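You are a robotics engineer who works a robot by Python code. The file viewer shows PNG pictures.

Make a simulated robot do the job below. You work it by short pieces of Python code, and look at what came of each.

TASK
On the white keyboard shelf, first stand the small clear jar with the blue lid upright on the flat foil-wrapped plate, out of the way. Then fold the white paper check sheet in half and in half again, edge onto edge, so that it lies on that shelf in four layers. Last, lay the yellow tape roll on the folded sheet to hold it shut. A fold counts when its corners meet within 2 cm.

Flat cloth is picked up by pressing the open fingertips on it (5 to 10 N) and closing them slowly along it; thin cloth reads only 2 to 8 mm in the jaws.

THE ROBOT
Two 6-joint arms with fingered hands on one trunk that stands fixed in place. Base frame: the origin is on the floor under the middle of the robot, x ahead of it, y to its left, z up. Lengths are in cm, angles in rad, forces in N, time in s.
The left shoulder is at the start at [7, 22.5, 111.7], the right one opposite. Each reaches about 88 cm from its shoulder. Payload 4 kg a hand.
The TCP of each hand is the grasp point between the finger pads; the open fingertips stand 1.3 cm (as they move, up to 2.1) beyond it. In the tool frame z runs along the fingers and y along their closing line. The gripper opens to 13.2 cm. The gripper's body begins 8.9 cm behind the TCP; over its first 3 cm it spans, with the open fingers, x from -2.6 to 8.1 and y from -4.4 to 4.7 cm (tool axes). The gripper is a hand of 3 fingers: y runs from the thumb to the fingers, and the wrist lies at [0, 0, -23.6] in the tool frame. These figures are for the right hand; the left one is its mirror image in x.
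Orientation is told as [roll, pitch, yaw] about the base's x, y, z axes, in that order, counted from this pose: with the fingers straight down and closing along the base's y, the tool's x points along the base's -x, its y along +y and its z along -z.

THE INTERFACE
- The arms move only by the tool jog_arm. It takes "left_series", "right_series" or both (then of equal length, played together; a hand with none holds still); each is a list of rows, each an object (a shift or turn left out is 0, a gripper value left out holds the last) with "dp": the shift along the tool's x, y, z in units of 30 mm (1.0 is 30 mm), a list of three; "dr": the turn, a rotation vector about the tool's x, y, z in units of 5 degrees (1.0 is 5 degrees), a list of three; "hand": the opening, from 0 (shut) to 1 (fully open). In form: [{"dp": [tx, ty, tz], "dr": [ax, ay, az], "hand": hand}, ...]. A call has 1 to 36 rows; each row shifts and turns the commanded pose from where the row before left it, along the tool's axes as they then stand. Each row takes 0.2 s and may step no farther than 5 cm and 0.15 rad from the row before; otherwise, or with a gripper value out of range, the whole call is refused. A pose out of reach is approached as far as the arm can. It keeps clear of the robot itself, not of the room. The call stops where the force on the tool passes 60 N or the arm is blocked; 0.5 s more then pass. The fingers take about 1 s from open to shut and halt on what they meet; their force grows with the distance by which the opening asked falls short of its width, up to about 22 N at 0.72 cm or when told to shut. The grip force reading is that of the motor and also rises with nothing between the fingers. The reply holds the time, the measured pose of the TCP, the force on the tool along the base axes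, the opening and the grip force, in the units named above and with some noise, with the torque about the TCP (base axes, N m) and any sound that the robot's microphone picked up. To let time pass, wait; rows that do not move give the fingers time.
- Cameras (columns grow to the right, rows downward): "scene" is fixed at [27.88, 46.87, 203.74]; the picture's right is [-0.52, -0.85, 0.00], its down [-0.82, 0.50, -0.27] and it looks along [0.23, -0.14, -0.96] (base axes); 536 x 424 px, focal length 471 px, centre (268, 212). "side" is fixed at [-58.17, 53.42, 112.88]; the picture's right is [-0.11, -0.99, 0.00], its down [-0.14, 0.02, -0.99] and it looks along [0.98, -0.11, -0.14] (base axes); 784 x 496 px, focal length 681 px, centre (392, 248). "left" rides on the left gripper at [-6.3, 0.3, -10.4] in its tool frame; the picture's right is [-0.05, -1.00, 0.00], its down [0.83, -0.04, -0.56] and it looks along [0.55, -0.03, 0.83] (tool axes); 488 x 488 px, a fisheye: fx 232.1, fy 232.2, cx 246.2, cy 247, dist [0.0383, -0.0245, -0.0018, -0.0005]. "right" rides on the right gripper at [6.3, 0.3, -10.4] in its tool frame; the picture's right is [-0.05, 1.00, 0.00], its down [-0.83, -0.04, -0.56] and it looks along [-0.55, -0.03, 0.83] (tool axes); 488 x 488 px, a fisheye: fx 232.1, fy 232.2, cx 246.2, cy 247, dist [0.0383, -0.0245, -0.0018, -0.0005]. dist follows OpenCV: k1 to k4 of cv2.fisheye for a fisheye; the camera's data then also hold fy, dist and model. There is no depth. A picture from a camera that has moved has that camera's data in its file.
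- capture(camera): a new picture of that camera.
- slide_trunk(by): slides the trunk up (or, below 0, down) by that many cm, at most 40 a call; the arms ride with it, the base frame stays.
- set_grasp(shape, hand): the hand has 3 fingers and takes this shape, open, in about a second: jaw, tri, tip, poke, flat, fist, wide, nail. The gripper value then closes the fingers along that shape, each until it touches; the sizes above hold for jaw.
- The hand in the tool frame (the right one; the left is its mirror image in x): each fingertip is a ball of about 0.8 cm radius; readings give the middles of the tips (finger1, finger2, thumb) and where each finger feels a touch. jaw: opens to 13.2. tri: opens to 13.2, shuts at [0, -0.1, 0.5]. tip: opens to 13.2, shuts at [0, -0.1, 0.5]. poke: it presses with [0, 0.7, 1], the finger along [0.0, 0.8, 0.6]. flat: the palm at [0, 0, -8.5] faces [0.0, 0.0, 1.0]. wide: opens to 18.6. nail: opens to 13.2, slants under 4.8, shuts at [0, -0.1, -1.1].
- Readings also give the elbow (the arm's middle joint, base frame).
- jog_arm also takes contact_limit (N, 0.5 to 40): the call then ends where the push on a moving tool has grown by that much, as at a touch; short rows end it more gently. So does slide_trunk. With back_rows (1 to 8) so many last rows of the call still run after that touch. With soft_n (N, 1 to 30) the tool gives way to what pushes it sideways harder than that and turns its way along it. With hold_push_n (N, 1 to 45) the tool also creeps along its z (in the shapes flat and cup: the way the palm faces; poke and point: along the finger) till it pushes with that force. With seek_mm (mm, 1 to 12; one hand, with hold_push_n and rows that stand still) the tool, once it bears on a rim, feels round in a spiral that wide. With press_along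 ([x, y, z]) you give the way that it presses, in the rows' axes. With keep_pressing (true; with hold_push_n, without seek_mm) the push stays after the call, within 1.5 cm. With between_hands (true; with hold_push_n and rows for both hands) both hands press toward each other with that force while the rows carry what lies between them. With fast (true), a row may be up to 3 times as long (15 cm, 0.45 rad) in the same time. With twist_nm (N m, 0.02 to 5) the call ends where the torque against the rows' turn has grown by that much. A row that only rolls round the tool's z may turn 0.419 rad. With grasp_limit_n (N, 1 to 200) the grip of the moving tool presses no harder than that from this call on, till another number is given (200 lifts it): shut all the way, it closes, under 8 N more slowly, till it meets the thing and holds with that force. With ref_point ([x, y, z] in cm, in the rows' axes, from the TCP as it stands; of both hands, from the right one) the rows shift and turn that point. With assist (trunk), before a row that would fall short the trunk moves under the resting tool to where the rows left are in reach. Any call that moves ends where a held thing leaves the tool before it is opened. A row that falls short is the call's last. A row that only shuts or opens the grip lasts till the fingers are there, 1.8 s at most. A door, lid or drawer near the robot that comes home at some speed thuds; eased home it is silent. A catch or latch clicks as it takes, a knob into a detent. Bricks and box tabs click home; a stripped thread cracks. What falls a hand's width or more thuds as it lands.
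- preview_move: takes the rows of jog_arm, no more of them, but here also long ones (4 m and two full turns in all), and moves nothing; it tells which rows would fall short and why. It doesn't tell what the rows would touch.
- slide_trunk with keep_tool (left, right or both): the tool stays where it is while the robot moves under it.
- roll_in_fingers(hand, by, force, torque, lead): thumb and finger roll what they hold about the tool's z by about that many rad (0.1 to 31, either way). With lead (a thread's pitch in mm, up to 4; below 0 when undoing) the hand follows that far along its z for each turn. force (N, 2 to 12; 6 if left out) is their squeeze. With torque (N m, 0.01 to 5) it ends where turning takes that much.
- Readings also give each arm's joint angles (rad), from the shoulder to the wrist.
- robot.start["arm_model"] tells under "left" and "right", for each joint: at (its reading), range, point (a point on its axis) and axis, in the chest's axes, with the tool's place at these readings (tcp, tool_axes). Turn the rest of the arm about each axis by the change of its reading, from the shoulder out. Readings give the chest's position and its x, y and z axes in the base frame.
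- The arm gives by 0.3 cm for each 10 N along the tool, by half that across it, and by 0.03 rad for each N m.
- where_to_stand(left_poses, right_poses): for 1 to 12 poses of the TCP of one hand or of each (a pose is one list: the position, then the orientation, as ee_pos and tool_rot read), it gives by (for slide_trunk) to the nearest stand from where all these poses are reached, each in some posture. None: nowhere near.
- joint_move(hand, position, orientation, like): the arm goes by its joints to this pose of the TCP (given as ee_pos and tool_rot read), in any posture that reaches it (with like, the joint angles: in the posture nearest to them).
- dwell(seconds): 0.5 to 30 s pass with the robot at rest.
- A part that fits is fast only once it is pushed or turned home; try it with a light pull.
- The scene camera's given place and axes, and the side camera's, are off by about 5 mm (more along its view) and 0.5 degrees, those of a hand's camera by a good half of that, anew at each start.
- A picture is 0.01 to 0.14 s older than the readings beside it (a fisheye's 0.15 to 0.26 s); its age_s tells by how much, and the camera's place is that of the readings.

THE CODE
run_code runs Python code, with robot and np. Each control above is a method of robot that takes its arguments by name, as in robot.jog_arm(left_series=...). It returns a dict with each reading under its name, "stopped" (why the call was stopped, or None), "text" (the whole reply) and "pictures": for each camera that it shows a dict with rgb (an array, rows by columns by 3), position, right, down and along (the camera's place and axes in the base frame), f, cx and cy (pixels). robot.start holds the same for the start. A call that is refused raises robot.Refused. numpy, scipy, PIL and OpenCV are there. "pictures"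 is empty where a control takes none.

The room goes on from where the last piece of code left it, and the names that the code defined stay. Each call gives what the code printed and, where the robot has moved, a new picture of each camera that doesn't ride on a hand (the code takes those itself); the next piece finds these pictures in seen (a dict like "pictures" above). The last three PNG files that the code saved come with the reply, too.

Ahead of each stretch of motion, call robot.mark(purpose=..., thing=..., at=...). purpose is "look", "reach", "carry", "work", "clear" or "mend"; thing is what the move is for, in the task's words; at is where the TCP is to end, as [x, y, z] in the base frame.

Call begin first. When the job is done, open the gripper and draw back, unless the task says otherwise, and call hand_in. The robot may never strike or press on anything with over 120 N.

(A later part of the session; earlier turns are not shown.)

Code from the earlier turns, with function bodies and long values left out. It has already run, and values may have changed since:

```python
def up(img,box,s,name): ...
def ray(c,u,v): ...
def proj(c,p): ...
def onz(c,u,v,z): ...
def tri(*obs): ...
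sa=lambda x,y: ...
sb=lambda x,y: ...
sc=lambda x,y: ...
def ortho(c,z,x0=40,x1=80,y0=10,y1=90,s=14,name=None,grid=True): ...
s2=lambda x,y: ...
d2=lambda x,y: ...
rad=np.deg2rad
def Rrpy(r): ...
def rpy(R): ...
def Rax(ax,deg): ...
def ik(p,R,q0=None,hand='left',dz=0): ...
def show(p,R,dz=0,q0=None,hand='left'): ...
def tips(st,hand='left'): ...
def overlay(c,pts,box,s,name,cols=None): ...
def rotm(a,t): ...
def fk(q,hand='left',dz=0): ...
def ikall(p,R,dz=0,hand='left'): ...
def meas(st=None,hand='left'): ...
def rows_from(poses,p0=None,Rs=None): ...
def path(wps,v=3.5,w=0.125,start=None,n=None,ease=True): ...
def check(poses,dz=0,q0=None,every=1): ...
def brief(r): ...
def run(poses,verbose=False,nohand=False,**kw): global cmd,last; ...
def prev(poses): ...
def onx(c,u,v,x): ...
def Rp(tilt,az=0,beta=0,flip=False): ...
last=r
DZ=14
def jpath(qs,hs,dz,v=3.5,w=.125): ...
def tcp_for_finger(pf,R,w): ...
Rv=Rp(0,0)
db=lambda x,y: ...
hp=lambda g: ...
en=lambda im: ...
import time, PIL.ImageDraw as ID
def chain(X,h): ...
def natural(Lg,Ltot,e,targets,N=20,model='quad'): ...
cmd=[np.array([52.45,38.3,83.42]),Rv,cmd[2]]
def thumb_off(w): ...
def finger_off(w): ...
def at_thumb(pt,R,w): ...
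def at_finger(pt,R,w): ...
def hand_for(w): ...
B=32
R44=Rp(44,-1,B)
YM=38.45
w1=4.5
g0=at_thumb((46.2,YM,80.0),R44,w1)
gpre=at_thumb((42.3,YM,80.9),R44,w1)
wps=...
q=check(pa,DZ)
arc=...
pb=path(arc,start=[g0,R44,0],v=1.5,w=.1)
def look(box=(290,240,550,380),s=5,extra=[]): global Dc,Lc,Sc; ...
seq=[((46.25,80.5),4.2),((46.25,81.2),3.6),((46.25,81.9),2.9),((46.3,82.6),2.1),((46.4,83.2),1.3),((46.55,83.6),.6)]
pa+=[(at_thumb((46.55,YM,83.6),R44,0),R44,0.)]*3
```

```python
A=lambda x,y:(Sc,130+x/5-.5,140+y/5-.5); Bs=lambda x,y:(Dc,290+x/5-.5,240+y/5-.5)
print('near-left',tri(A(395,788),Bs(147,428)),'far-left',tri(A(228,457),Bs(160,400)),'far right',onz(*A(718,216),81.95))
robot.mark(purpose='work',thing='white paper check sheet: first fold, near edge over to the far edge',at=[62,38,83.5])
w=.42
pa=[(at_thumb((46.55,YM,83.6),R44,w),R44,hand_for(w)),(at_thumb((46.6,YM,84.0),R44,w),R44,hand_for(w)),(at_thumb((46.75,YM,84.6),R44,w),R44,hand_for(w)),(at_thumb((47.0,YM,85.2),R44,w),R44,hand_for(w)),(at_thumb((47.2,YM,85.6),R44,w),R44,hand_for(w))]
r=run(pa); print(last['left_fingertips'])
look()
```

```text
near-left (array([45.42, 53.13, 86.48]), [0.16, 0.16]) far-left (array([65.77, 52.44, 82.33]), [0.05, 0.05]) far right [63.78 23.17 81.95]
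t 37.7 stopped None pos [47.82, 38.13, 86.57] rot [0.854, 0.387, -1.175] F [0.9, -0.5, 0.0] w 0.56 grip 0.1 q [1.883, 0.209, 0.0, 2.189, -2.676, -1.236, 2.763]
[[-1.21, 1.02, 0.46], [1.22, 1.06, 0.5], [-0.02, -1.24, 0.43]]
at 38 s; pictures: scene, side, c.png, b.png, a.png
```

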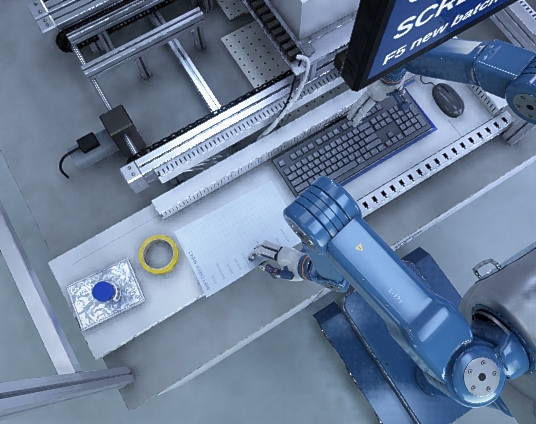

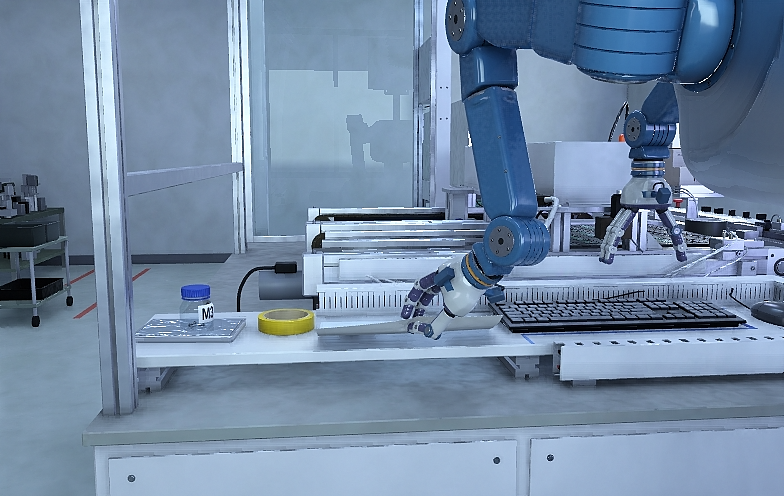

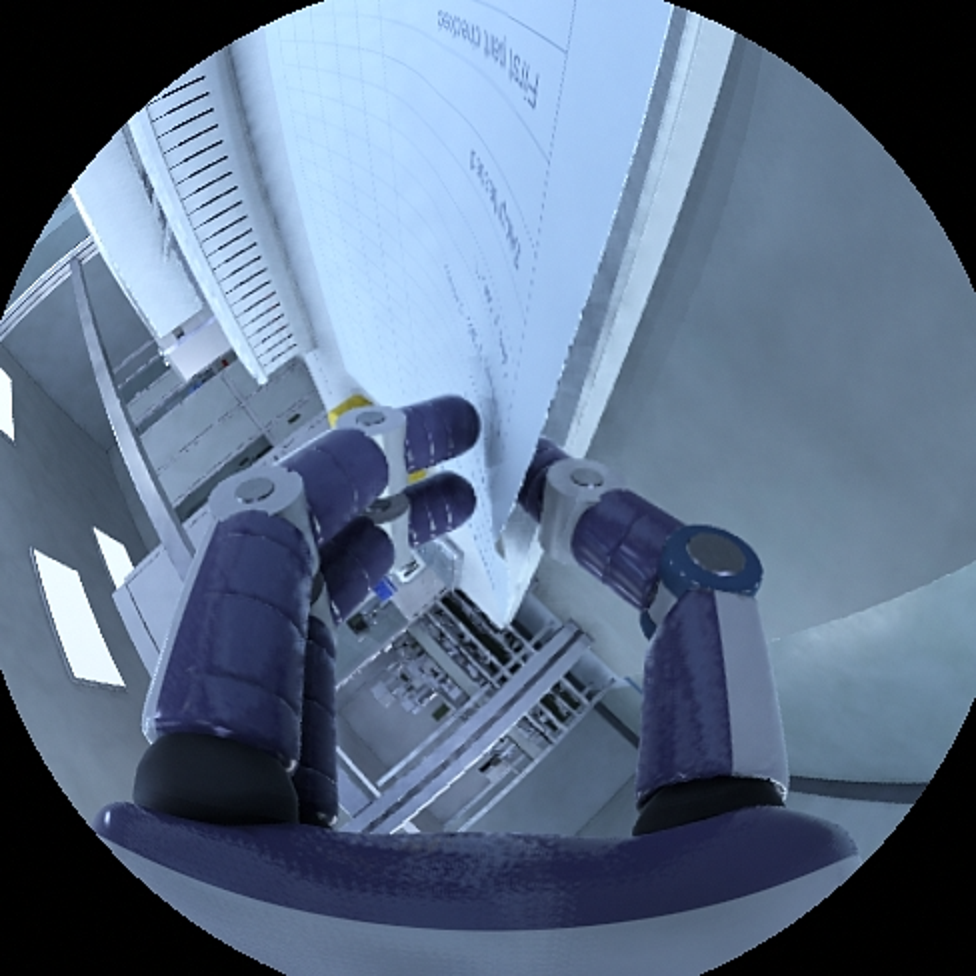

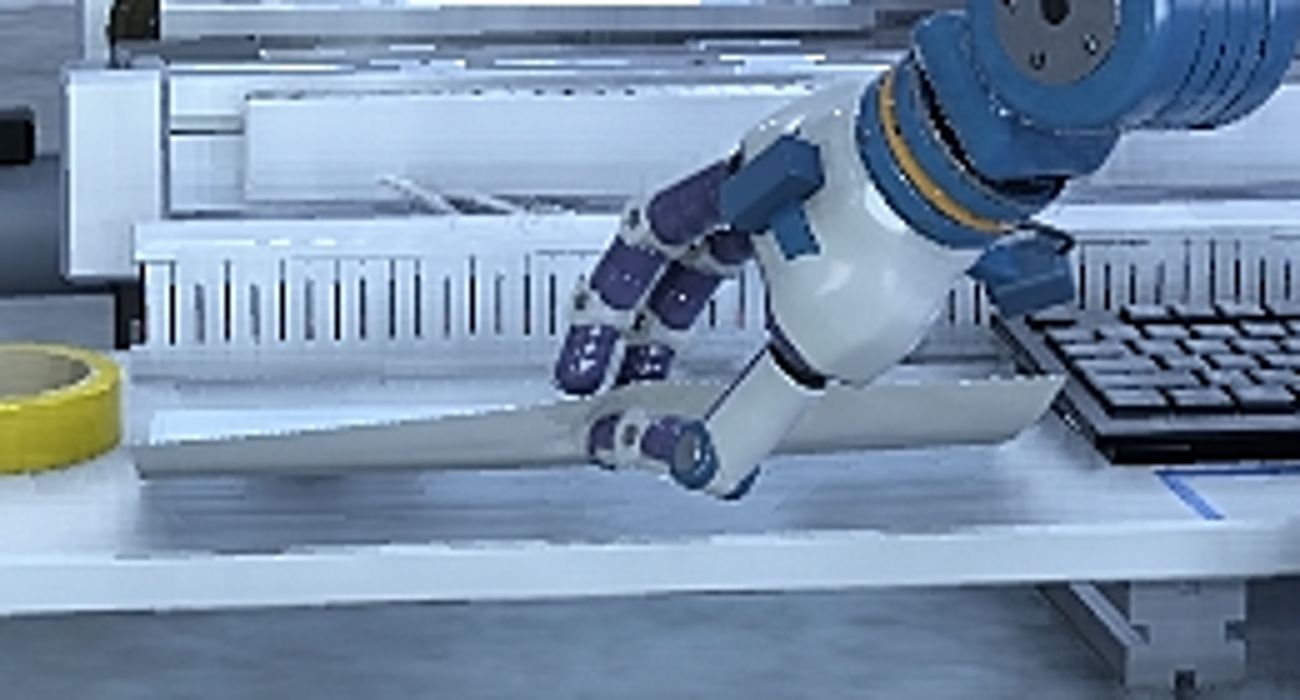

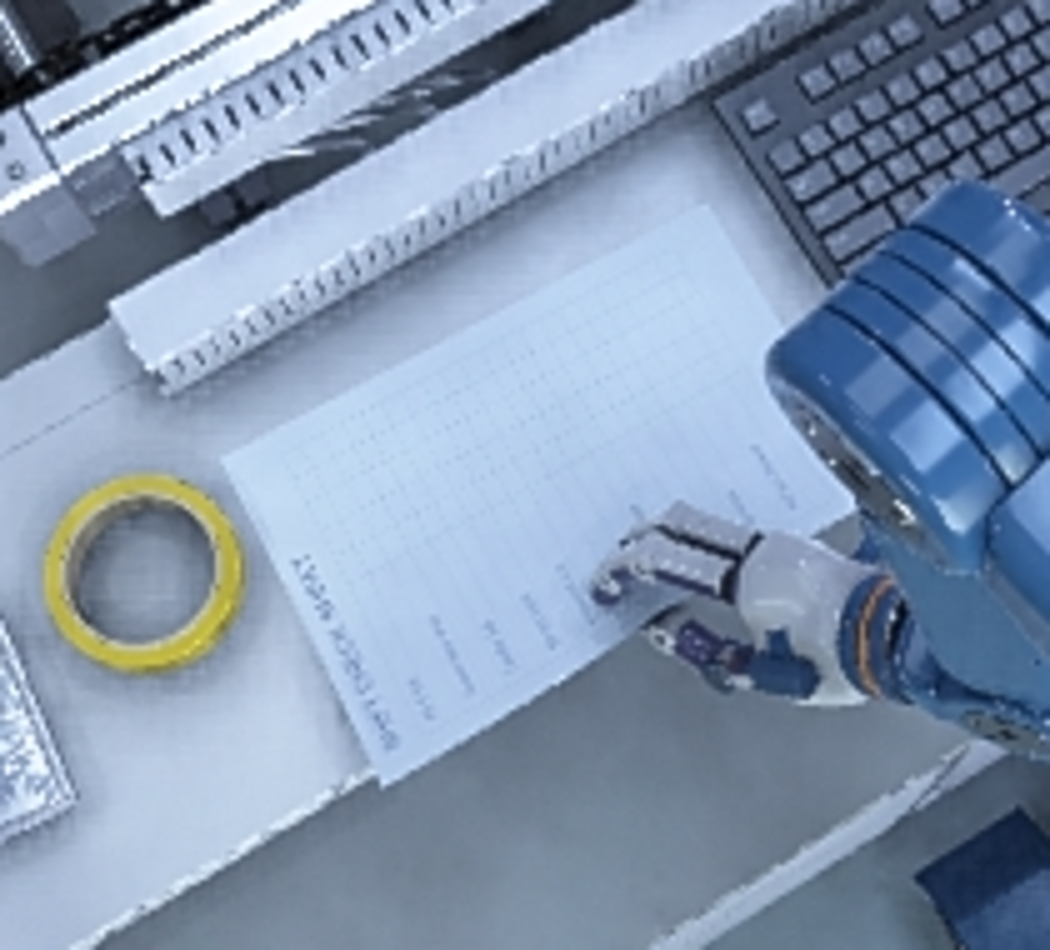

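```python
print('near-left',tri(A(381,787),Bs(132,449)),'far-left',onz(*A(221,460),81.95),'far right',onz(*A(707,205),81.95))
print('thumb etc',np.array(tips(last)))
for xx in (45.5,46,46.5): print('near right on x',onx(*Bs(1063,376),xx))
# edge points by intersecting scene-edge plane with side rays
def plane(c,a,b):
    o,d1=ray(c,*a); _,d2=ray(c,*b); n=np.cross(d1,d2); return o,n/np.linalg.norm(n)
o,n=plane(Sc,A(381,787)[1:],A(852,515)[1:])
for pt in [(132,449),(350,426),(560,402),(680,384),(900,378),(1063,376)]:
    oo,d=ray(*Bs(*pt)); print(pt,oo+d*((o-oo)@n)/(d@n))
# silhouette tangent
for pt in [(140,478),(350,472),(560,462),(850,448),(1005,442)]:
    oo,d=ray(*Bs(*pt)); print(pt,oo+d*(52-oo[0])/d[0],'slope',d[2]/d[0])
for Lg in (3.5,4.5,5.6,7,9):
    # H=0 solution, thumb contact 4.3 high
    best=None
    for tx in np.arange(-18.9,-17.2,.1):
        k=natural(Lg,21,2.2,[(tx,2),(tx,4.3)])[-1]
        if best is None or abs(k['H'])<abs(best['H']): best=k
    x,z=best['x']+65.2,best['z']+82.0
    print(Lg,'phi',round(best['phi']),'H',round(best['H'],2),'edge',x[-1].round(2),z[-1].round(2),'silhouette at x=52',np.min(z+.272*(x-52)).round(2),'liftoff',x[np.argmax(z>82.05)].round(1))
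```

```text
near-left (array([45.94, 53.67, 85.69]), [0.23, 0.23]) far-left [65.94 52.9  81.95] far right [64.64 23.35 81.95]
thumb etc [[49.26 37.33 86.55]
 [48.44 39.42 87.47]
 [47.2  38.35 85.44]]
near right on x [45.5  23.85 87.3 ]
near right on x [46.   23.71 87.18]
near right on x [46.5  23.57 87.05]
(132, 449) [45.93 53.44 85.68]
(350, 426) [45.69 46.65 86.28]
(560, 402) [45.44 40.06 86.92]
(680, 384) [45.27 36.28 87.44]
(900, 378) [45.1  29.26 87.48]
(1063, 376) [44.99 24.   87.43]
(140, 478) [52.  53.2 83.1] slope -0.2702995279770152
(350, 472) [52.   46.25 83.09] slope -0.27038684273247277
(560, 462) [52.   39.21 83.22] slope -0.26922600125280666
(850, 448) [52.   29.33 83.41] slope -0.2675365339149962
(1005, 442) [52.   23.97 83.45] slope -0.26708999758245566
3.5 phi 50 H -1.69 edge 46.43 87.88 silhouette at x=52 82.56 liftoff 53.7
4.5 phi 47 H 0.33 edge 46.27 87.85 silhouette at x=52 82.68 liftoff 54.7
5.6 phi 41 H 0.99 edge 45.92 87.69 silhouette at x=52 82.92 liftoff 55.8
7 phi 35 H 0.69 edge 45.58 87.5 silhouette at x=52 83.24 liftoff 56.8
9 phi 28 H -0.93 edge 45.27 87.29 silhouette at x=52 83.65 liftoff 60.0
at 38 s; pictures: none, as the robot has not moved
```

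```python
t0=time.time()
for ang in (35,50,65,80,95,110,125,140,155):
    line=[]
    for rr in (7,8.5,10,11.5,13):
        a=np.linspace(rad(25),rad(ang),4); tg=np.c_[-10.5-7.7*np.cos(a),np.minimum(rr,7+ (rr-7)*1)*np.sin(a)]
        k=natural(7.5,21,2.8,tg,N=14)[-1]
        line.append('(%5.1f,%4.1f) mu%5.2f sl%4.0f ph%4.0f'%(tg[-1,0],tg[-1,1],k['mu'],k['slip'],k['phi']))
    print(' | '.join(line))
print(time.time()-t0)
```

```text
(-16.8, 4.0) mu 1.13 sl  51 ph  45 | (-16.8, 4.9) mu 0.61 sl  10 ph  40 | (-16.8, 5.7) mu-0.73 sl -57 ph  36 | (-16.8, 6.6) mu-4.46 sl -71 ph  33 | (-16.8, 7.5) mu 4.48 sl -83 ph  29
(-15.4, 5.4) mu 0.90 sl  43 ph  67 | (-15.4, 6.5) mu 0.73 sl  19 ph  59 | (-15.4, 7.7) mu 0.18 sl -44 ph  52 | (-15.4, 8.8) mu-0.83 sl -63 ph  47 | (-15.4,10.0) mu 2.58 sl -83 ph  38
(-13.8, 6.3) mu 0.69 sl  33 ph  89 | (-13.8, 7.7) mu 0.67 sl  19 ph  78 | (-13.8, 9.1) mu 0.51 sl -29 ph  68 | (-13.8,10.4) mu 0.19 sl -54 ph  62 | (-13.8,11.8) mu-92.04 sl -76 ph  51
(-11.8, 6.9) mu 0.52 sl  23 ph 111 | (-11.8, 8.4) mu 0.57 sl  16 ph  97 | (-11.8, 9.8) mu 0.56 sl -15 ph  86 | (-11.8,11.3) mu 0.45 sl -47 ph  78 | (-11.8,12.8) mu 0.21 sl -60 ph  69
( -9.8, 7.0) mu 0.36 sl  14 ph 132 | ( -9.8, 8.5) mu 0.44 sl  11 ph 118 | ( -9.8,10.0) mu 0.50 sl  -6 ph 105 | ( -9.8,11.5) mu 0.52 sl -40 ph  94 | ( -9.8,13.0) mu 0.44 sl -50 ph  88
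( -7.9, 6.6) mu 0.22 sl   6 ph 153 | ( -7.9, 8.0) mu 0.32 sl   6 ph 139 | ( -7.9, 9.4) mu 0.39 sl  -1 ph 126 | ( -7.9,10.8) mu 0.45 sl -19 ph 115 | ( -7.9,12.2) mu 0.50 sl -47 ph 105
( -6.1, 5.7) mu 0.09 sl  -3 ph 173 | ( -6.1, 7.0) mu 0.18 sl  -1 ph 161 | ( -6.1, 8.2) mu 0.26 sl  -1 ph 149 | ( -6.1, 9.4) mu 0.33 sl  -6 ph 138 | ( -6.1,10.6) mu 0.39 sl -19 ph 128
( -4.6, 4.5) mu-0.02 sl -11 ph 193 | ( -4.6, 5.5) mu 0.04 sl  -8 ph 183 | ( -4.6, 6.4) mu 0.11 sl  -6 ph 174 | ( -4.6, 7.4) mu 0.18 sl  -6 ph 164 | ( -4.6, 8.4) mu 0.23 sl  -7 ph 156
( -3.5, 3.0) mu-0.17 sl -19 ph 215 | ( -3.5, 3.6) mu-0.12 sl -16 ph 208 | ( -3.5, 4.2) mu-0.07 sl -14 ph 201 | ( -3.5, 4.9) mu-0.02 sl -12 ph 194 | ( -3.5, 5.5) mu 0.03 sl -10 ph 187
3.879133462905884
at 38 s; pictures: none, as the robot has not moved
```

```python
X0,Z0=65.3,82.05
def contact_pose(xr,zr,phi,R,w,y=None):
    n=np.array([np.sin(rad(phi)),0,np.cos(rad(phi))])
    yy=YM-0.042*(xr+17.6) if y is None else y
    return (at_thumb(np.array([X0+xr,yy,Z0+zr])-.9*n,R,w),R,hand_for(w))
w=.42
wps=[contact_pose(-16.8,5.4,38,Rp(42,-1,B),w),contact_pose(-15.4,7.3,54,Rp(31,-2,B),w),contact_pose(-13.8,9.0,69,Rp(17,-2,B),w),contact_pose(-11.8,10.3,84,Rp(3,-2,B),w)]
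pa=path(wps,v=1.0,w=.065); print(len(pa)); check(pa,DZ,every=3)
r=run(pa); print(last['left_fingertips'],np.array(tips(last)))
look(box=(290,220,550,380))
```

```text
14
0 [47.99 38.23 86.91] q [ 1.91  0.22  2.2  -2.67 -1.23  2.74] dq 0.02 e 0.00 elb [ 41.  29. 132.] wr [ 34.  26. 101.]
3 [49.37 38.16 88.89] q [ 2.05  0.22  2.2  -2.55 -1.02  2.54] dq 0.10 e 0.00 elb [ 39.  29. 137.] wr [ 37.  26. 105.]
6 [50.66 38.1  90.47] q [ 2.16  0.19  2.13 -2.28 -0.76  2.18] dq 0.13 e 0.00 elb [ 38.  29. 140.] wr [ 42.  26. 109.]
9 [52.02 38.04 91.65] q [ 2.21  0.15  2.   -1.81 -0.61  1.65] dq 0.20 e 0.00 elb [ 37.  27. 142.] wr [ 47.  26. 111.]
12 [53.51 37.97 92.54] q [ 2.2   0.11  1.83 -1.31 -0.63  1.09] dq 0.15 e 0.00 elb [ 38.  26. 141.] wr [ 52.  26. 113.]
13 [53.71 37.97 92.64] q [ 2.19  0.11  1.8  -1.25 -0.65  1.02] dq 0.07 e 0.00 elb [ 38.  26. 141.] wr [ 52.  25. 113.]
t 41.0 stopped None pos [53.77, 37.84, 92.51] rot [0.064, 0.554, -1.572] F [-0.1, 0.4, 0.1] w 0.56 grip 0.1 q [2.183, 0.106, 0.0, 1.787, -1.236, -0.644, 1.007]
[[-1.21, 1.02, 0.46], [1.22, 1.06, 0.5], [-0.02, -1.24, 0.43]] [[54.82 37.02 91.54]
 [54.86 39.1  92.79]
 [52.56 38.09 92.07]]
at 41 s; pictures: scene, side, c.png, b.png, a.png
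```

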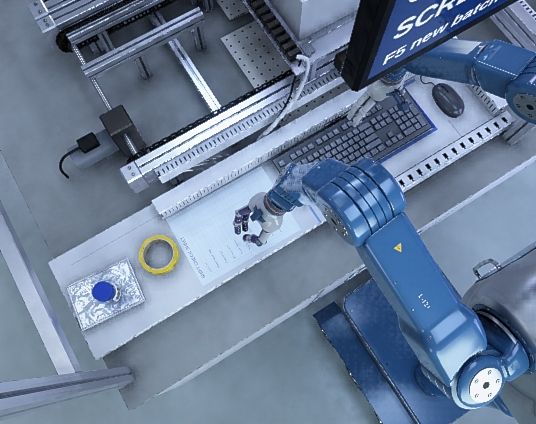

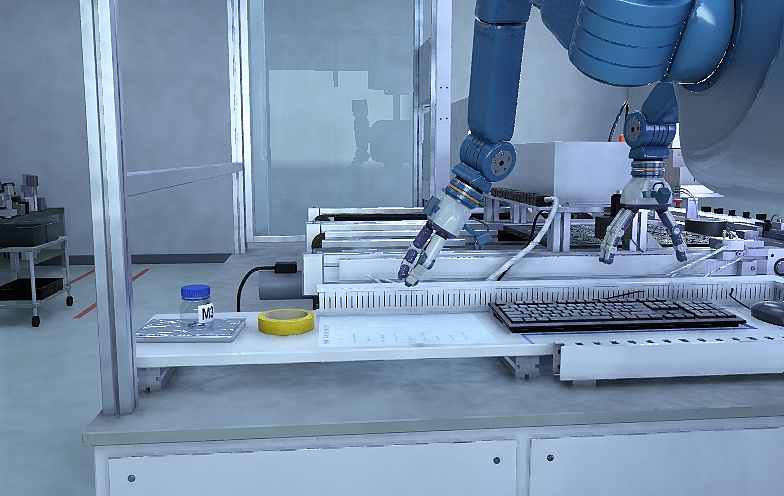

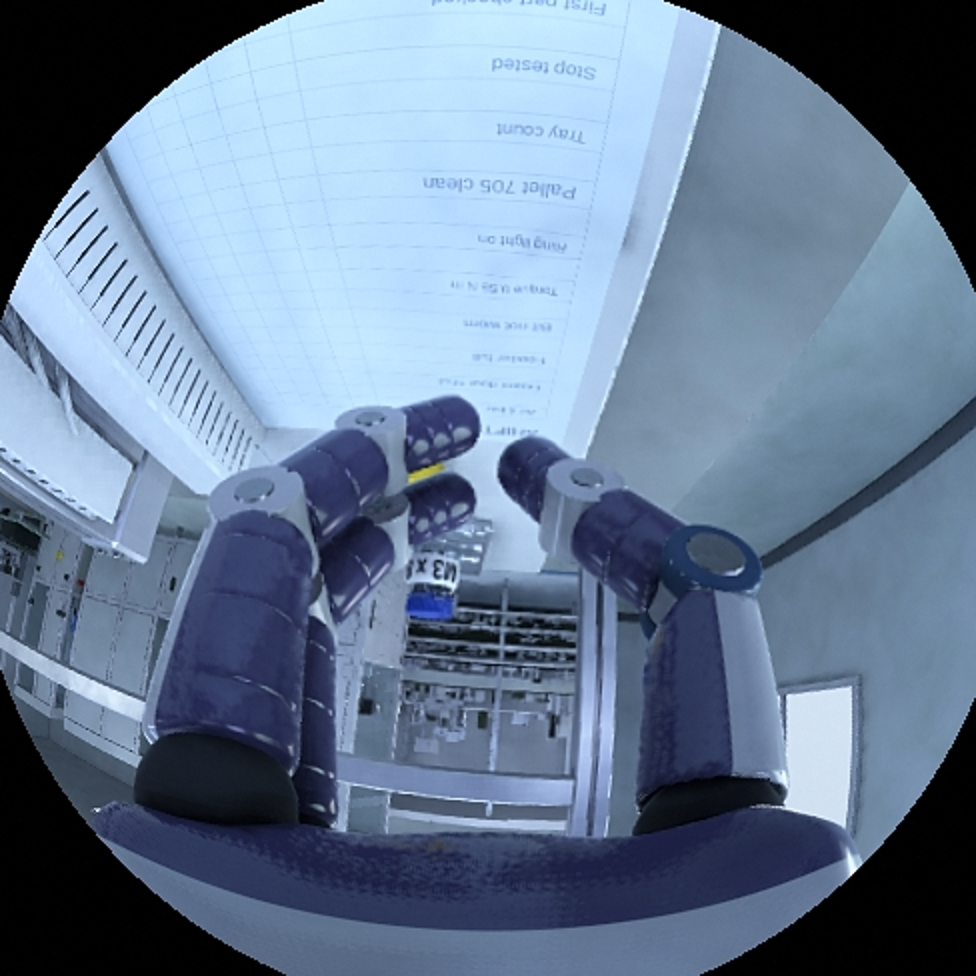

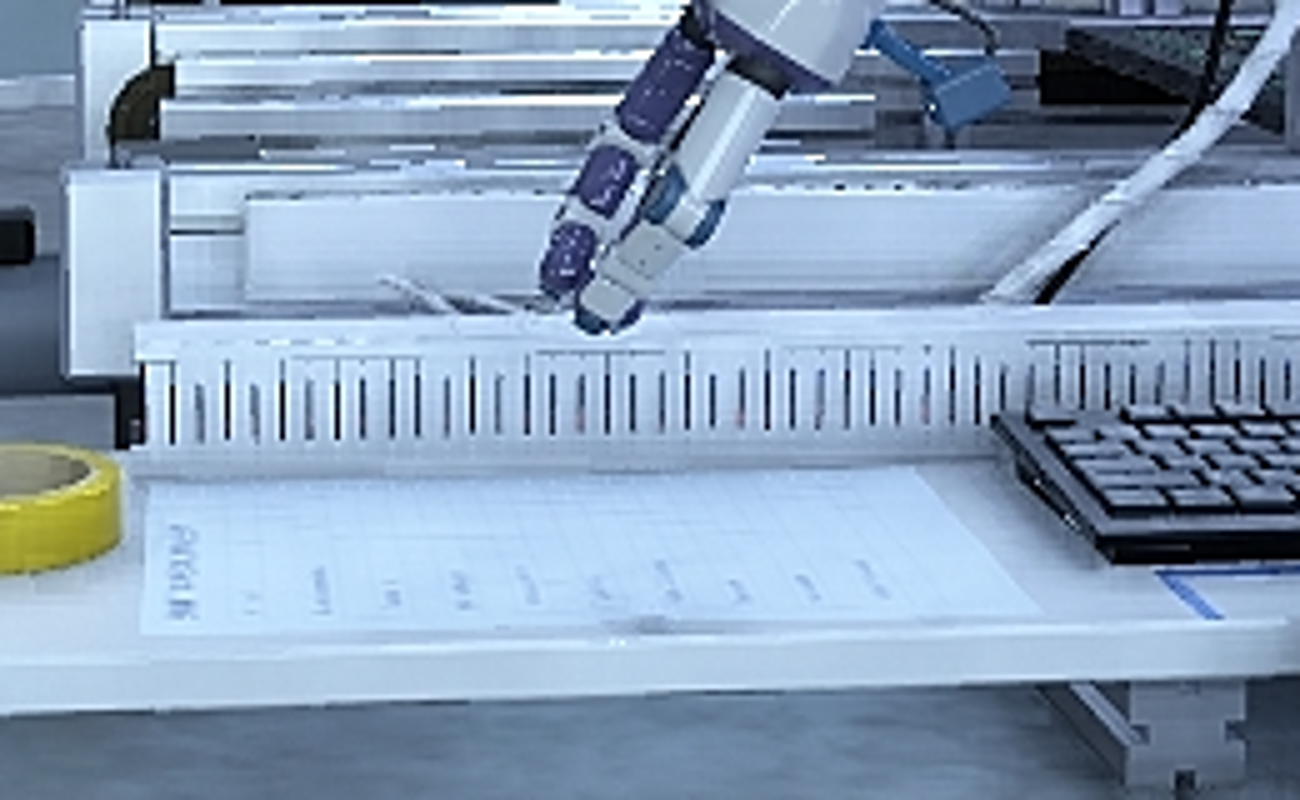

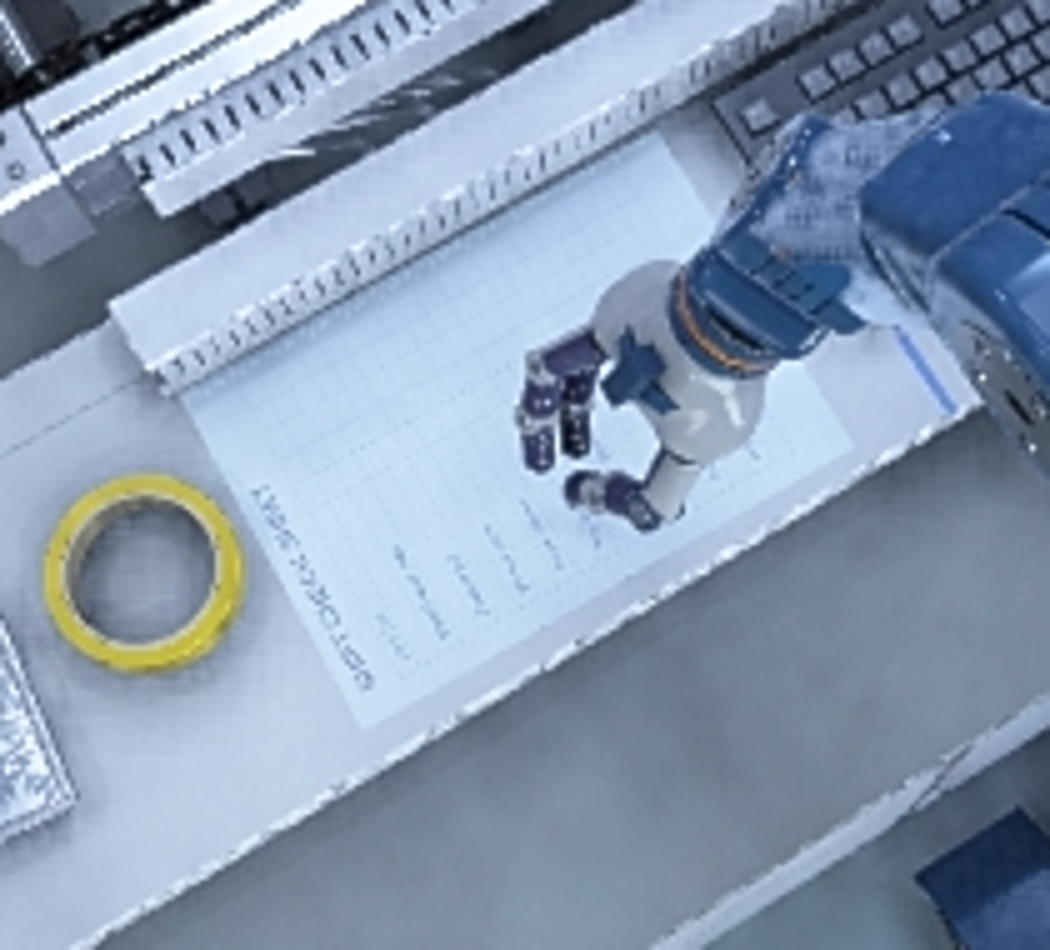

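```python
Bs=lambda x,y,y0=220:(Dc,290+x/5-.5,y0+y/5-.5)
print('NL',tri(A(365,730),Bs(141,634)),'NR',tri(A(853,445),Bs(1040,614)),'FR',tri(A(660,135),Bs(912,466)),'FL',tri(A(178,396),Bs(146,481)))
ortho(Lc,82.1,44,74,20,58,28,'a.png')
up(Lc['rgb'],(0,50,180,260),5,'b.png')
for ang in (28,35,45,55,65,80,95,110,125,140):
    line=[]
    for rr in (6.5,7.2,8,8.8):
        a=np.linspace(rad(25),rad(ang),4); e=2.85+2.3*(ang-28)/112
        tg=np.c_[-11.6-(6.75)*np.cos(a),rr*np.sin(a)]
        k=natural(7.5,21,e,tg,N=14)[-1]
        line.append('(%5.1f,%4.1f) mu%5.2f sl%4.0f ph%4.0f'%(tg[-1,0],tg[-1,1],k['mu'],k['slip'],k['phi']))
    print('e %.1f'%e,' | '.join(line))
```

```text
NL (array([49.48, 53.3 , 81.93]), [0.1, 0.1]) NR (array([49.05, 23.66, 81.74]), [0.14, 0.14]) FR (array([69.47, 23.25, 81.94]), [0.16, 0.16]) FL (array([70.23, 53.03, 82.  ]), [0.15, 0.15])
e 2.9 (-17.6, 3.1) mu 0.59 sl  19 ph  26 | (-17.6, 3.4) mu-0.06 sl -29 ph  26 | (-17.6, 3.8) mu-1.23 sl -59 ph  25 | (-17.6, 4.1) mu-3.72 sl -71 ph  24
e 3.0 (-17.1, 3.7) mu 0.73 sl  25 ph  32 | (-17.1, 4.1) mu 0.13 sl -23 ph  31 | (-17.1, 4.6) mu-1.20 sl -59 ph  29 | (-17.1, 5.0) mu-3.29 sl -69 ph  28
e 3.2 (-16.4, 4.6) mu 0.90 sl  33 ph  43 | (-16.4, 5.1) mu 0.53 sl  -3 ph  40 | (-16.4, 5.7) mu-0.33 sl -48 ph  38 | (-16.4, 6.2) mu-1.49 sl -62 ph  36
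e 3.4 (-15.5, 5.3) mu 0.94 sl  36 ph  55 | (-15.5, 5.9) mu 0.75 sl  14 ph  51 | (-15.5, 6.6) mu 0.33 sl -30 ph  47 | (-15.5, 7.2) mu-0.28 sl -52 ph  44
e 3.6 (-14.5, 5.9) mu 0.88 sl  36 ph  67 | (-14.5, 6.5) mu 0.80 sl  21 ph  62 | (-14.5, 7.3) mu 0.62 sl -10 ph  57 | (-14.5, 8.0) mu 0.28 sl -42 ph  53
e 3.9 (-12.8, 6.4) mu 0.73 sl  31 ph  87 | (-12.8, 7.1) mu 0.74 sl  25 ph  81 | (-12.8, 7.9) mu 0.71 sl   9 ph  74 | (-12.8, 8.7) mu 0.62 sl -21 ph  69
e 4.2 (-11.0, 6.5) mu 0.56 sl  25 ph 108 | (-11.0, 7.2) mu 0.60 sl  22 ph 101 | (-11.0, 8.0) mu 0.63 sl  15 ph  94 | (-11.0, 8.8) mu 0.64 sl   1 ph  87
e 4.5 ( -9.3, 6.1) mu 0.39 sl  19 ph 129 | ( -9.3, 6.8) mu 0.45 sl  18 ph 121 | ( -9.3, 7.5) mu 0.49 sl  17 ph 114 | ( -9.3, 8.3) mu 0.53 sl  11 ph 107
e 4.8 ( -7.7, 5.3) mu 0.21 sl   9 ph 153 | ( -7.7, 5.9) mu 0.27 sl  10 ph 146 | ( -7.7, 6.6) mu 0.33 sl  11 ph 138 | ( -7.7, 7.2) mu 0.37 sl  11 ph 131
e 5.2 ( -6.4, 4.2) mu 0.04 sl  -1 ph 178 | ( -6.4, 4.6) mu 0.09 sl   1 ph 172 | ( -6.4, 5.1) mu 0.16 sl   2 ph 164 | ( -6.4, 5.7) mu 0.19 sl   4 ph 159
at 41 s; pictures: a.png, b.png
```

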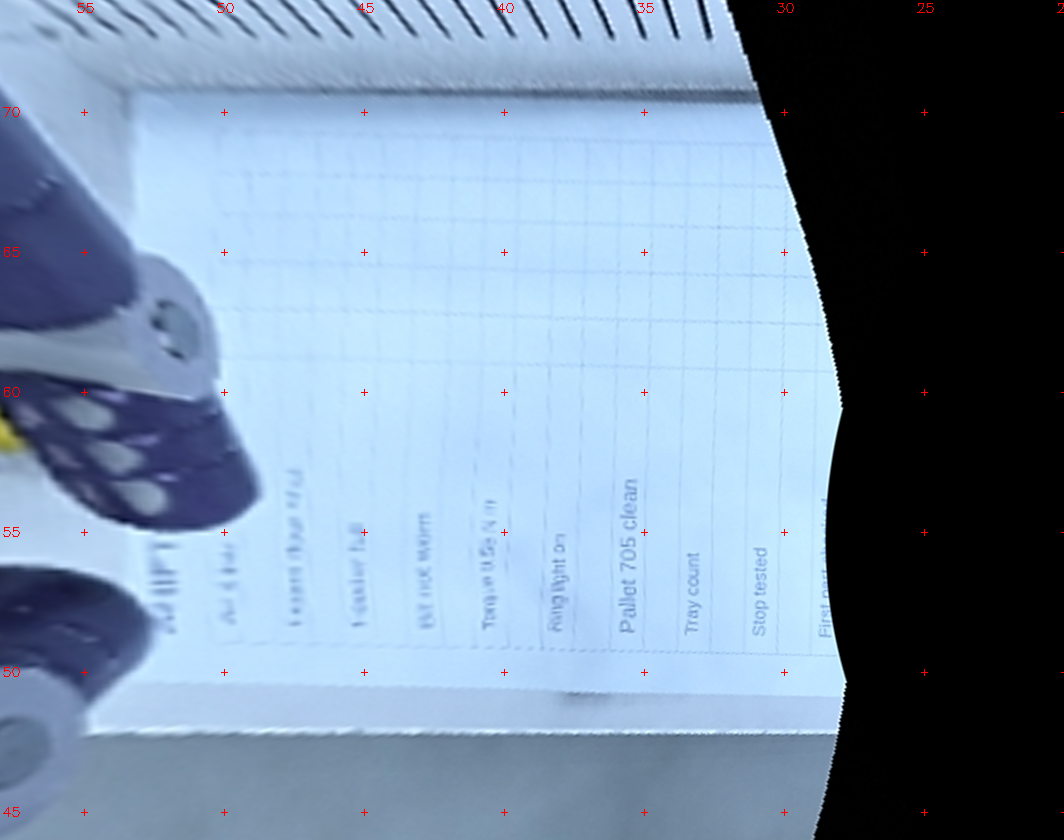

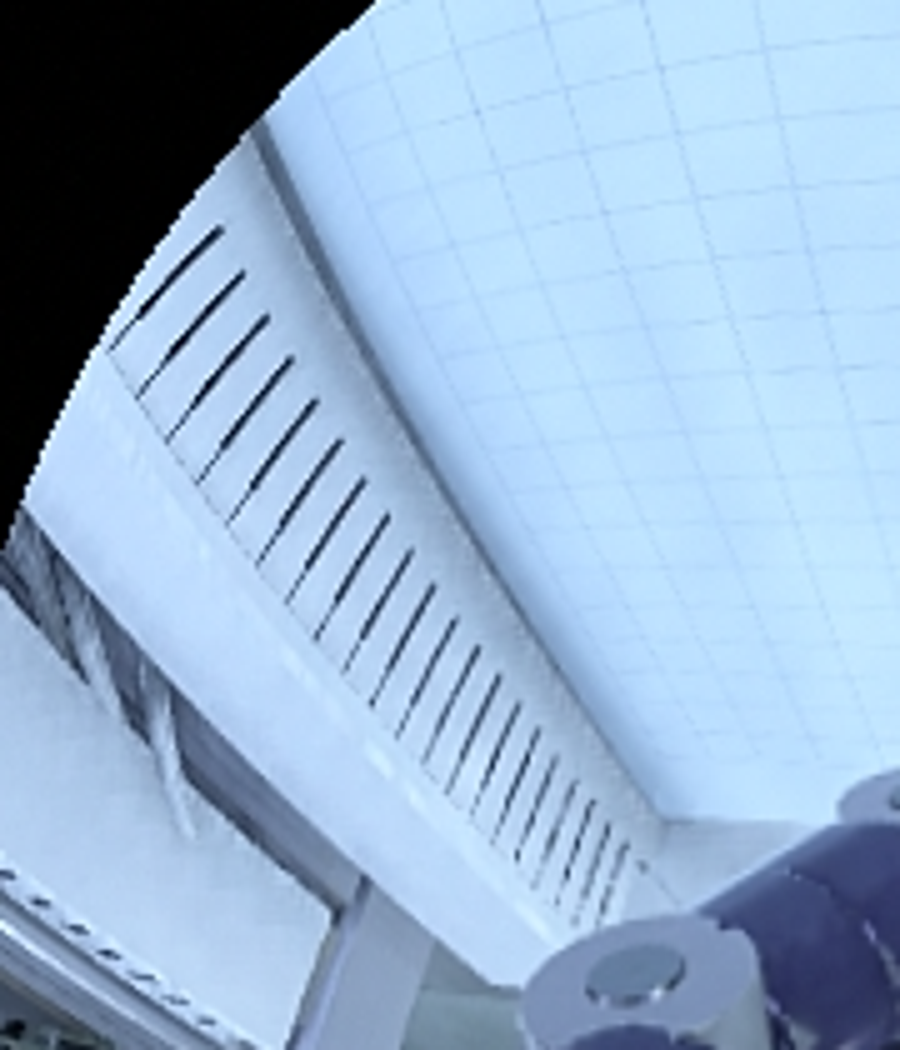

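```python
def lowf_off(w): return np.array([-1.2,w/2+.78,.48])
def at_lowf(pt,R,w): return np.array(pt,float)-R@lowf_off(w)
B=30; R38=Rp(38,0,B); w=7.4; YM=38.45
pd=at_lowf((53.4,YM,83.7),R38,w); print(pd,'thumb',pd+R38@thumb_off(w))
wps=[((50.3,39.0,89.5),Rp(22,0,B),.4),(pd+[-.3,0,4],Rp(36,0,B),hand_for(w)),(pd,R38,hand_for(w))]
pa=path(wps,v=2.4,w=.085); check(pa,DZ,every=2)
print([ (p+R@thumb_off(h*13.2)).round(1).tolist() for p,R,h in pa])
robot.mark(purpose='mend',thing='white paper check sheet: it slipped off, draw its near edge over the shelf edge again',at=(pd-[5.2,0,.7]).tolist())
r=run(pa)
p=cmd[0].copy()
r=run([(p-[0,0,.25*(i+1)],R38,None) for i in range(5)],contact_limit=1.5)
print(np.array(tips(last)))
look()
```

```text
[49.24 39.25 81.74] thumb [45.81 39.44 78.64]
0 [53.36 38.08 92.46] q [ 2.2   0.12  1.83 -1.32 -0.63  1.11] dq 0.10 e 0.00 elb [ 38.  26. 141.] wr [ 51.  26. 112.]
2 [51.79 38.59 91.34] q [ 2.21  0.18  1.97 -1.74 -0.61  1.56] dq 0.27 e 0.00 elb [ 37.  28. 141.] wr [ 47.  26. 111.]
4 [50.4  38.98 89.65] q [ 2.17  0.24  2.08 -2.19 -0.7   2.03] dq 0.22 e 0.00 elb [ 38.  30. 140.] wr [ 43.  27. 109.]
6 [49.27 39.19 87.56] q [ 2.06  0.28  2.14 -2.5  -0.9   2.39] dq 0.16 e 0.00 elb [ 39.  31. 137.] wr [ 39.  27. 105.]
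8 [48.98 39.25 84.39] q [ 1.9   0.27  2.11 -2.65 -1.05  2.6 ] dq 0.08 e 0.00 elb [ 40.  31. 132.] wr [ 37.  27. 101.]
10 [49.24 39.25 81.74] q [ 1.81  0.24  2.03 -2.67 -1.06  2.66] dq 0.03 e 0.00 elb [ 41.  30. 129.] wr [37. 27. 98.]
[[52.0, 38.3, 92.0], [50.9, 38.6, 91.5], [49.4, 38.8, 90.5], [48.2, 39.0, 89.4], [47.3, 39.2, 88.1], [46.4, 39.3, 86.7], [45.7, 39.4, 85.1], [45.4, 39.4, 83.3], [45.5, 39.4, 81.4], [45.7, 39.4, 79.6], [45.8, 39.4, 78.6]]
t 43.5 stopped None pos [49.37, 39.18, 81.51] rot [0.734, 0.405, -1.232] F [0.2, 0.8, -0.5] w 7.33 grip 0.0 q [1.799, 0.23, 0.0, 2.011, -2.667, -1.049, 2.663]
time: 45.1
left_ee_pos: [49.44, 39.2, 80.81]
left_tool_rot: [0.734, 0.401, -1.233]
left_force: [0.3, -0.5, 0.2]
left_moment: [0.0, -0.02, 0.01]
left_gripper_width: 7.35
left_grasp_force: 0.0
left_shape: jaw
left_fingertips: [[-1.19, 4.53, 0.46], [1.22, 4.37, 0.5], [0.03, -4.58, 0.35]]
left_joint angles: [1.778, 0.225, 0.0, 1.991, -2.67, -1.045, 2.674]
left_elbow: [38.39, 29.85, 129.51]
right_ee_pos: [64.26, -8.33, 93.88]
right_tool_rot: [-0.008, -0.001, -0.013]
right_force: [0.1, -0.2, -0.2]
right_moment: [-0.02, -0.01, 0.02]
right_gripper_width: 13.2
right_grasp_force: 0.0
right_shape: jaw
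right_fingertips: [[1.19, 7.37, 0.55], [-1.25, 7.39, 0.52], [-0.05, -7.51, 0.43]]
right_joint angles: [2.025, -0.302, 0.0, 1.129, 0.155, -0.867, -1.384]
right_elbow: [36.02, -12.98, 136.62]
left joints allow a turn about the tool's z of: [5.585, -0.349]
trunk travel left (down, up): [-79.1, 4.9]
chest position: [2.48, -0.02, 125.67]
chest axes: [[0.9998, 0.0, -0.0192], [0.0, 1.0, -0.0001], [0.0192, 0.0001, 0.9998]]
stopped in row 5 (left hand): the force on the tool changed by as much as was asked; the commanded pose now lies on the row's line, as far along as the tool got
[[53.62 38.39 82.82]
 [52.78 40.5  83.64]
 [46.01 39.4  77.76]]
at 45 s; pictures: scene, side, c.png, b.png, a.png
```

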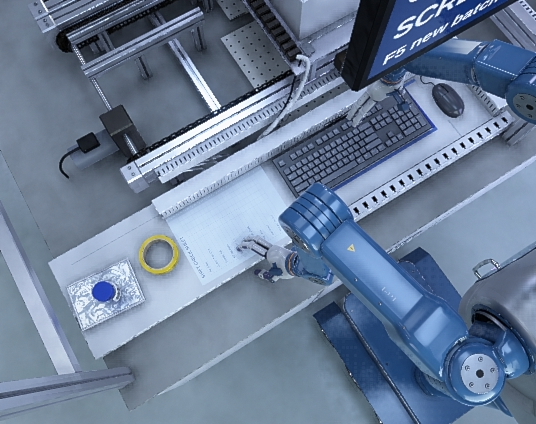

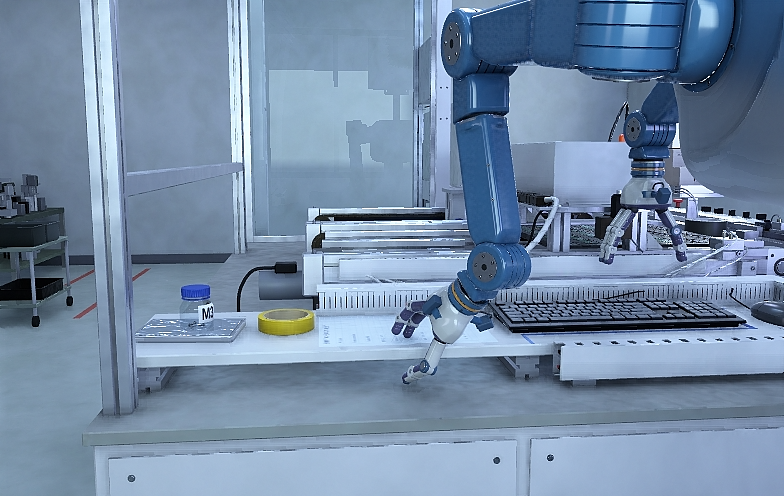

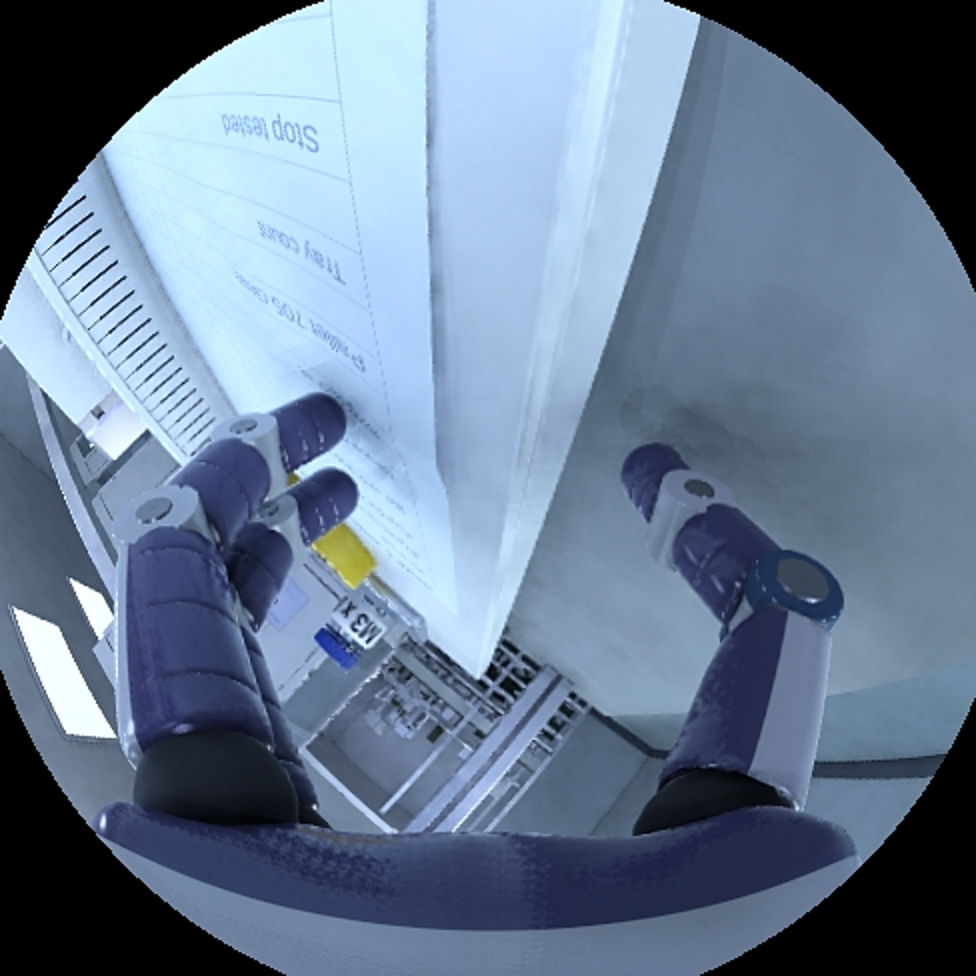

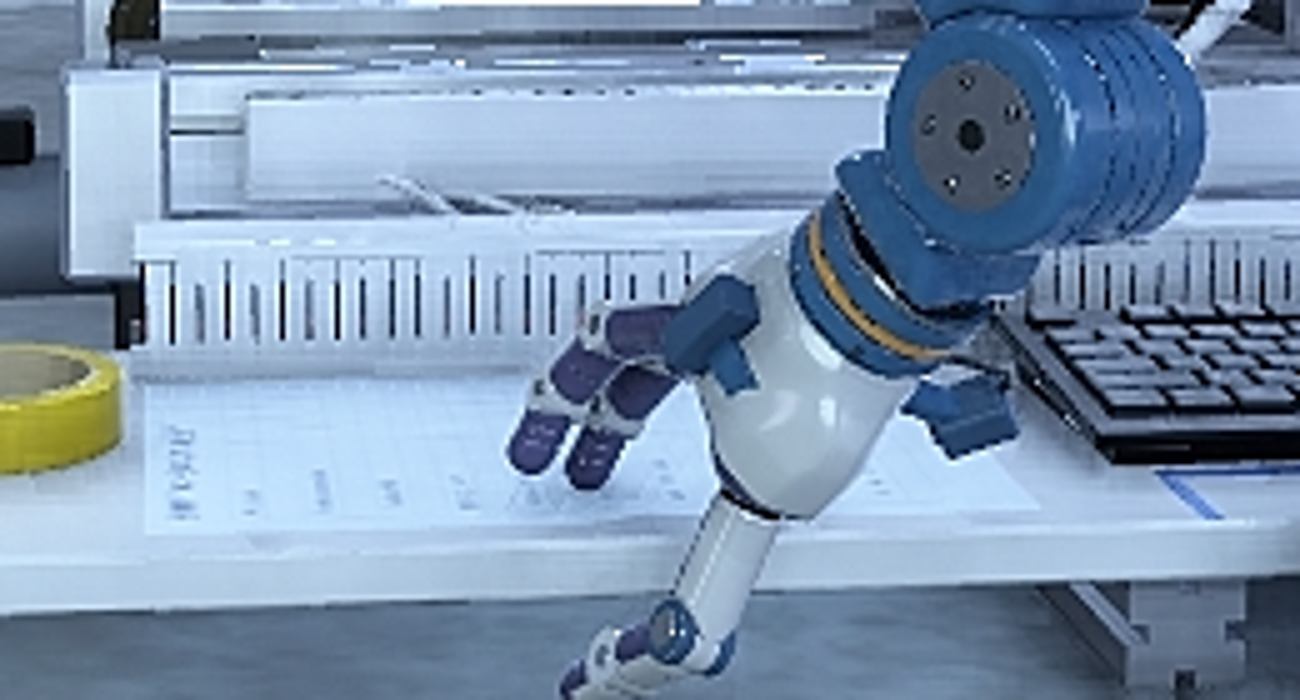

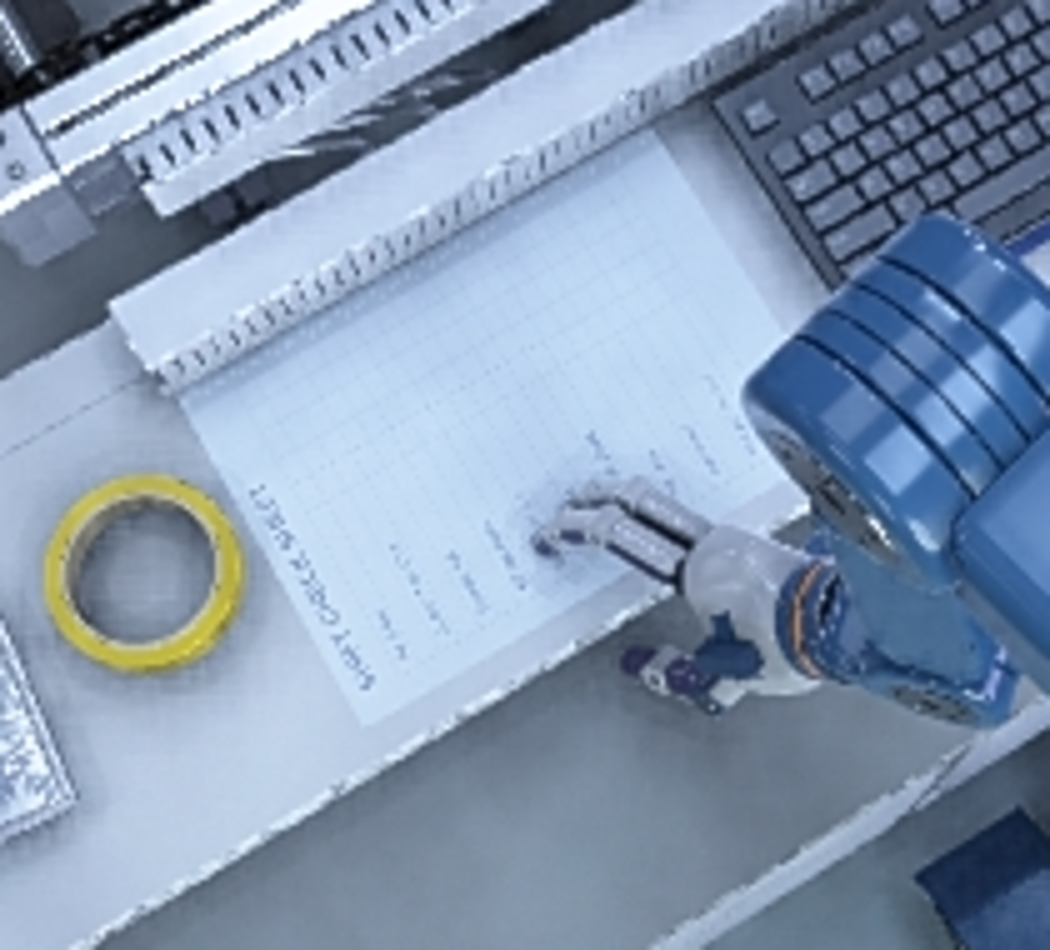

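```python
cmd=[np.array([49.24,39.25,80.85]),R38,cmd[2]]
p=cmd[0].copy()
steps=np.cumsum([0,.25,.5,.7,.7,.7,.7,.7,.55,.3])
r=run([(p-[s,0,0],R38,None) for s in steps],hold_push_n=2.5,press_along=(R38.T@[0,0,-1]).tolist())
print(np.array(tips(last)))
look()
```

```text
t 47.5 stopped None pos [44.27, 39.12, 80.75] rot [0.742, 0.398, -1.227] F [0.0, -0.4, 3.3] w 7.43 grip 0.0 q [1.735, 0.272, 0.0, 2.115, -2.745, -1.206, 2.744]
[[48.61 38.37 82.75]
 [47.58 40.44 83.61]
 [40.87 39.31 77.67]]
at 47 s; pictures: scene, side, c.png, b.png, a.png
```

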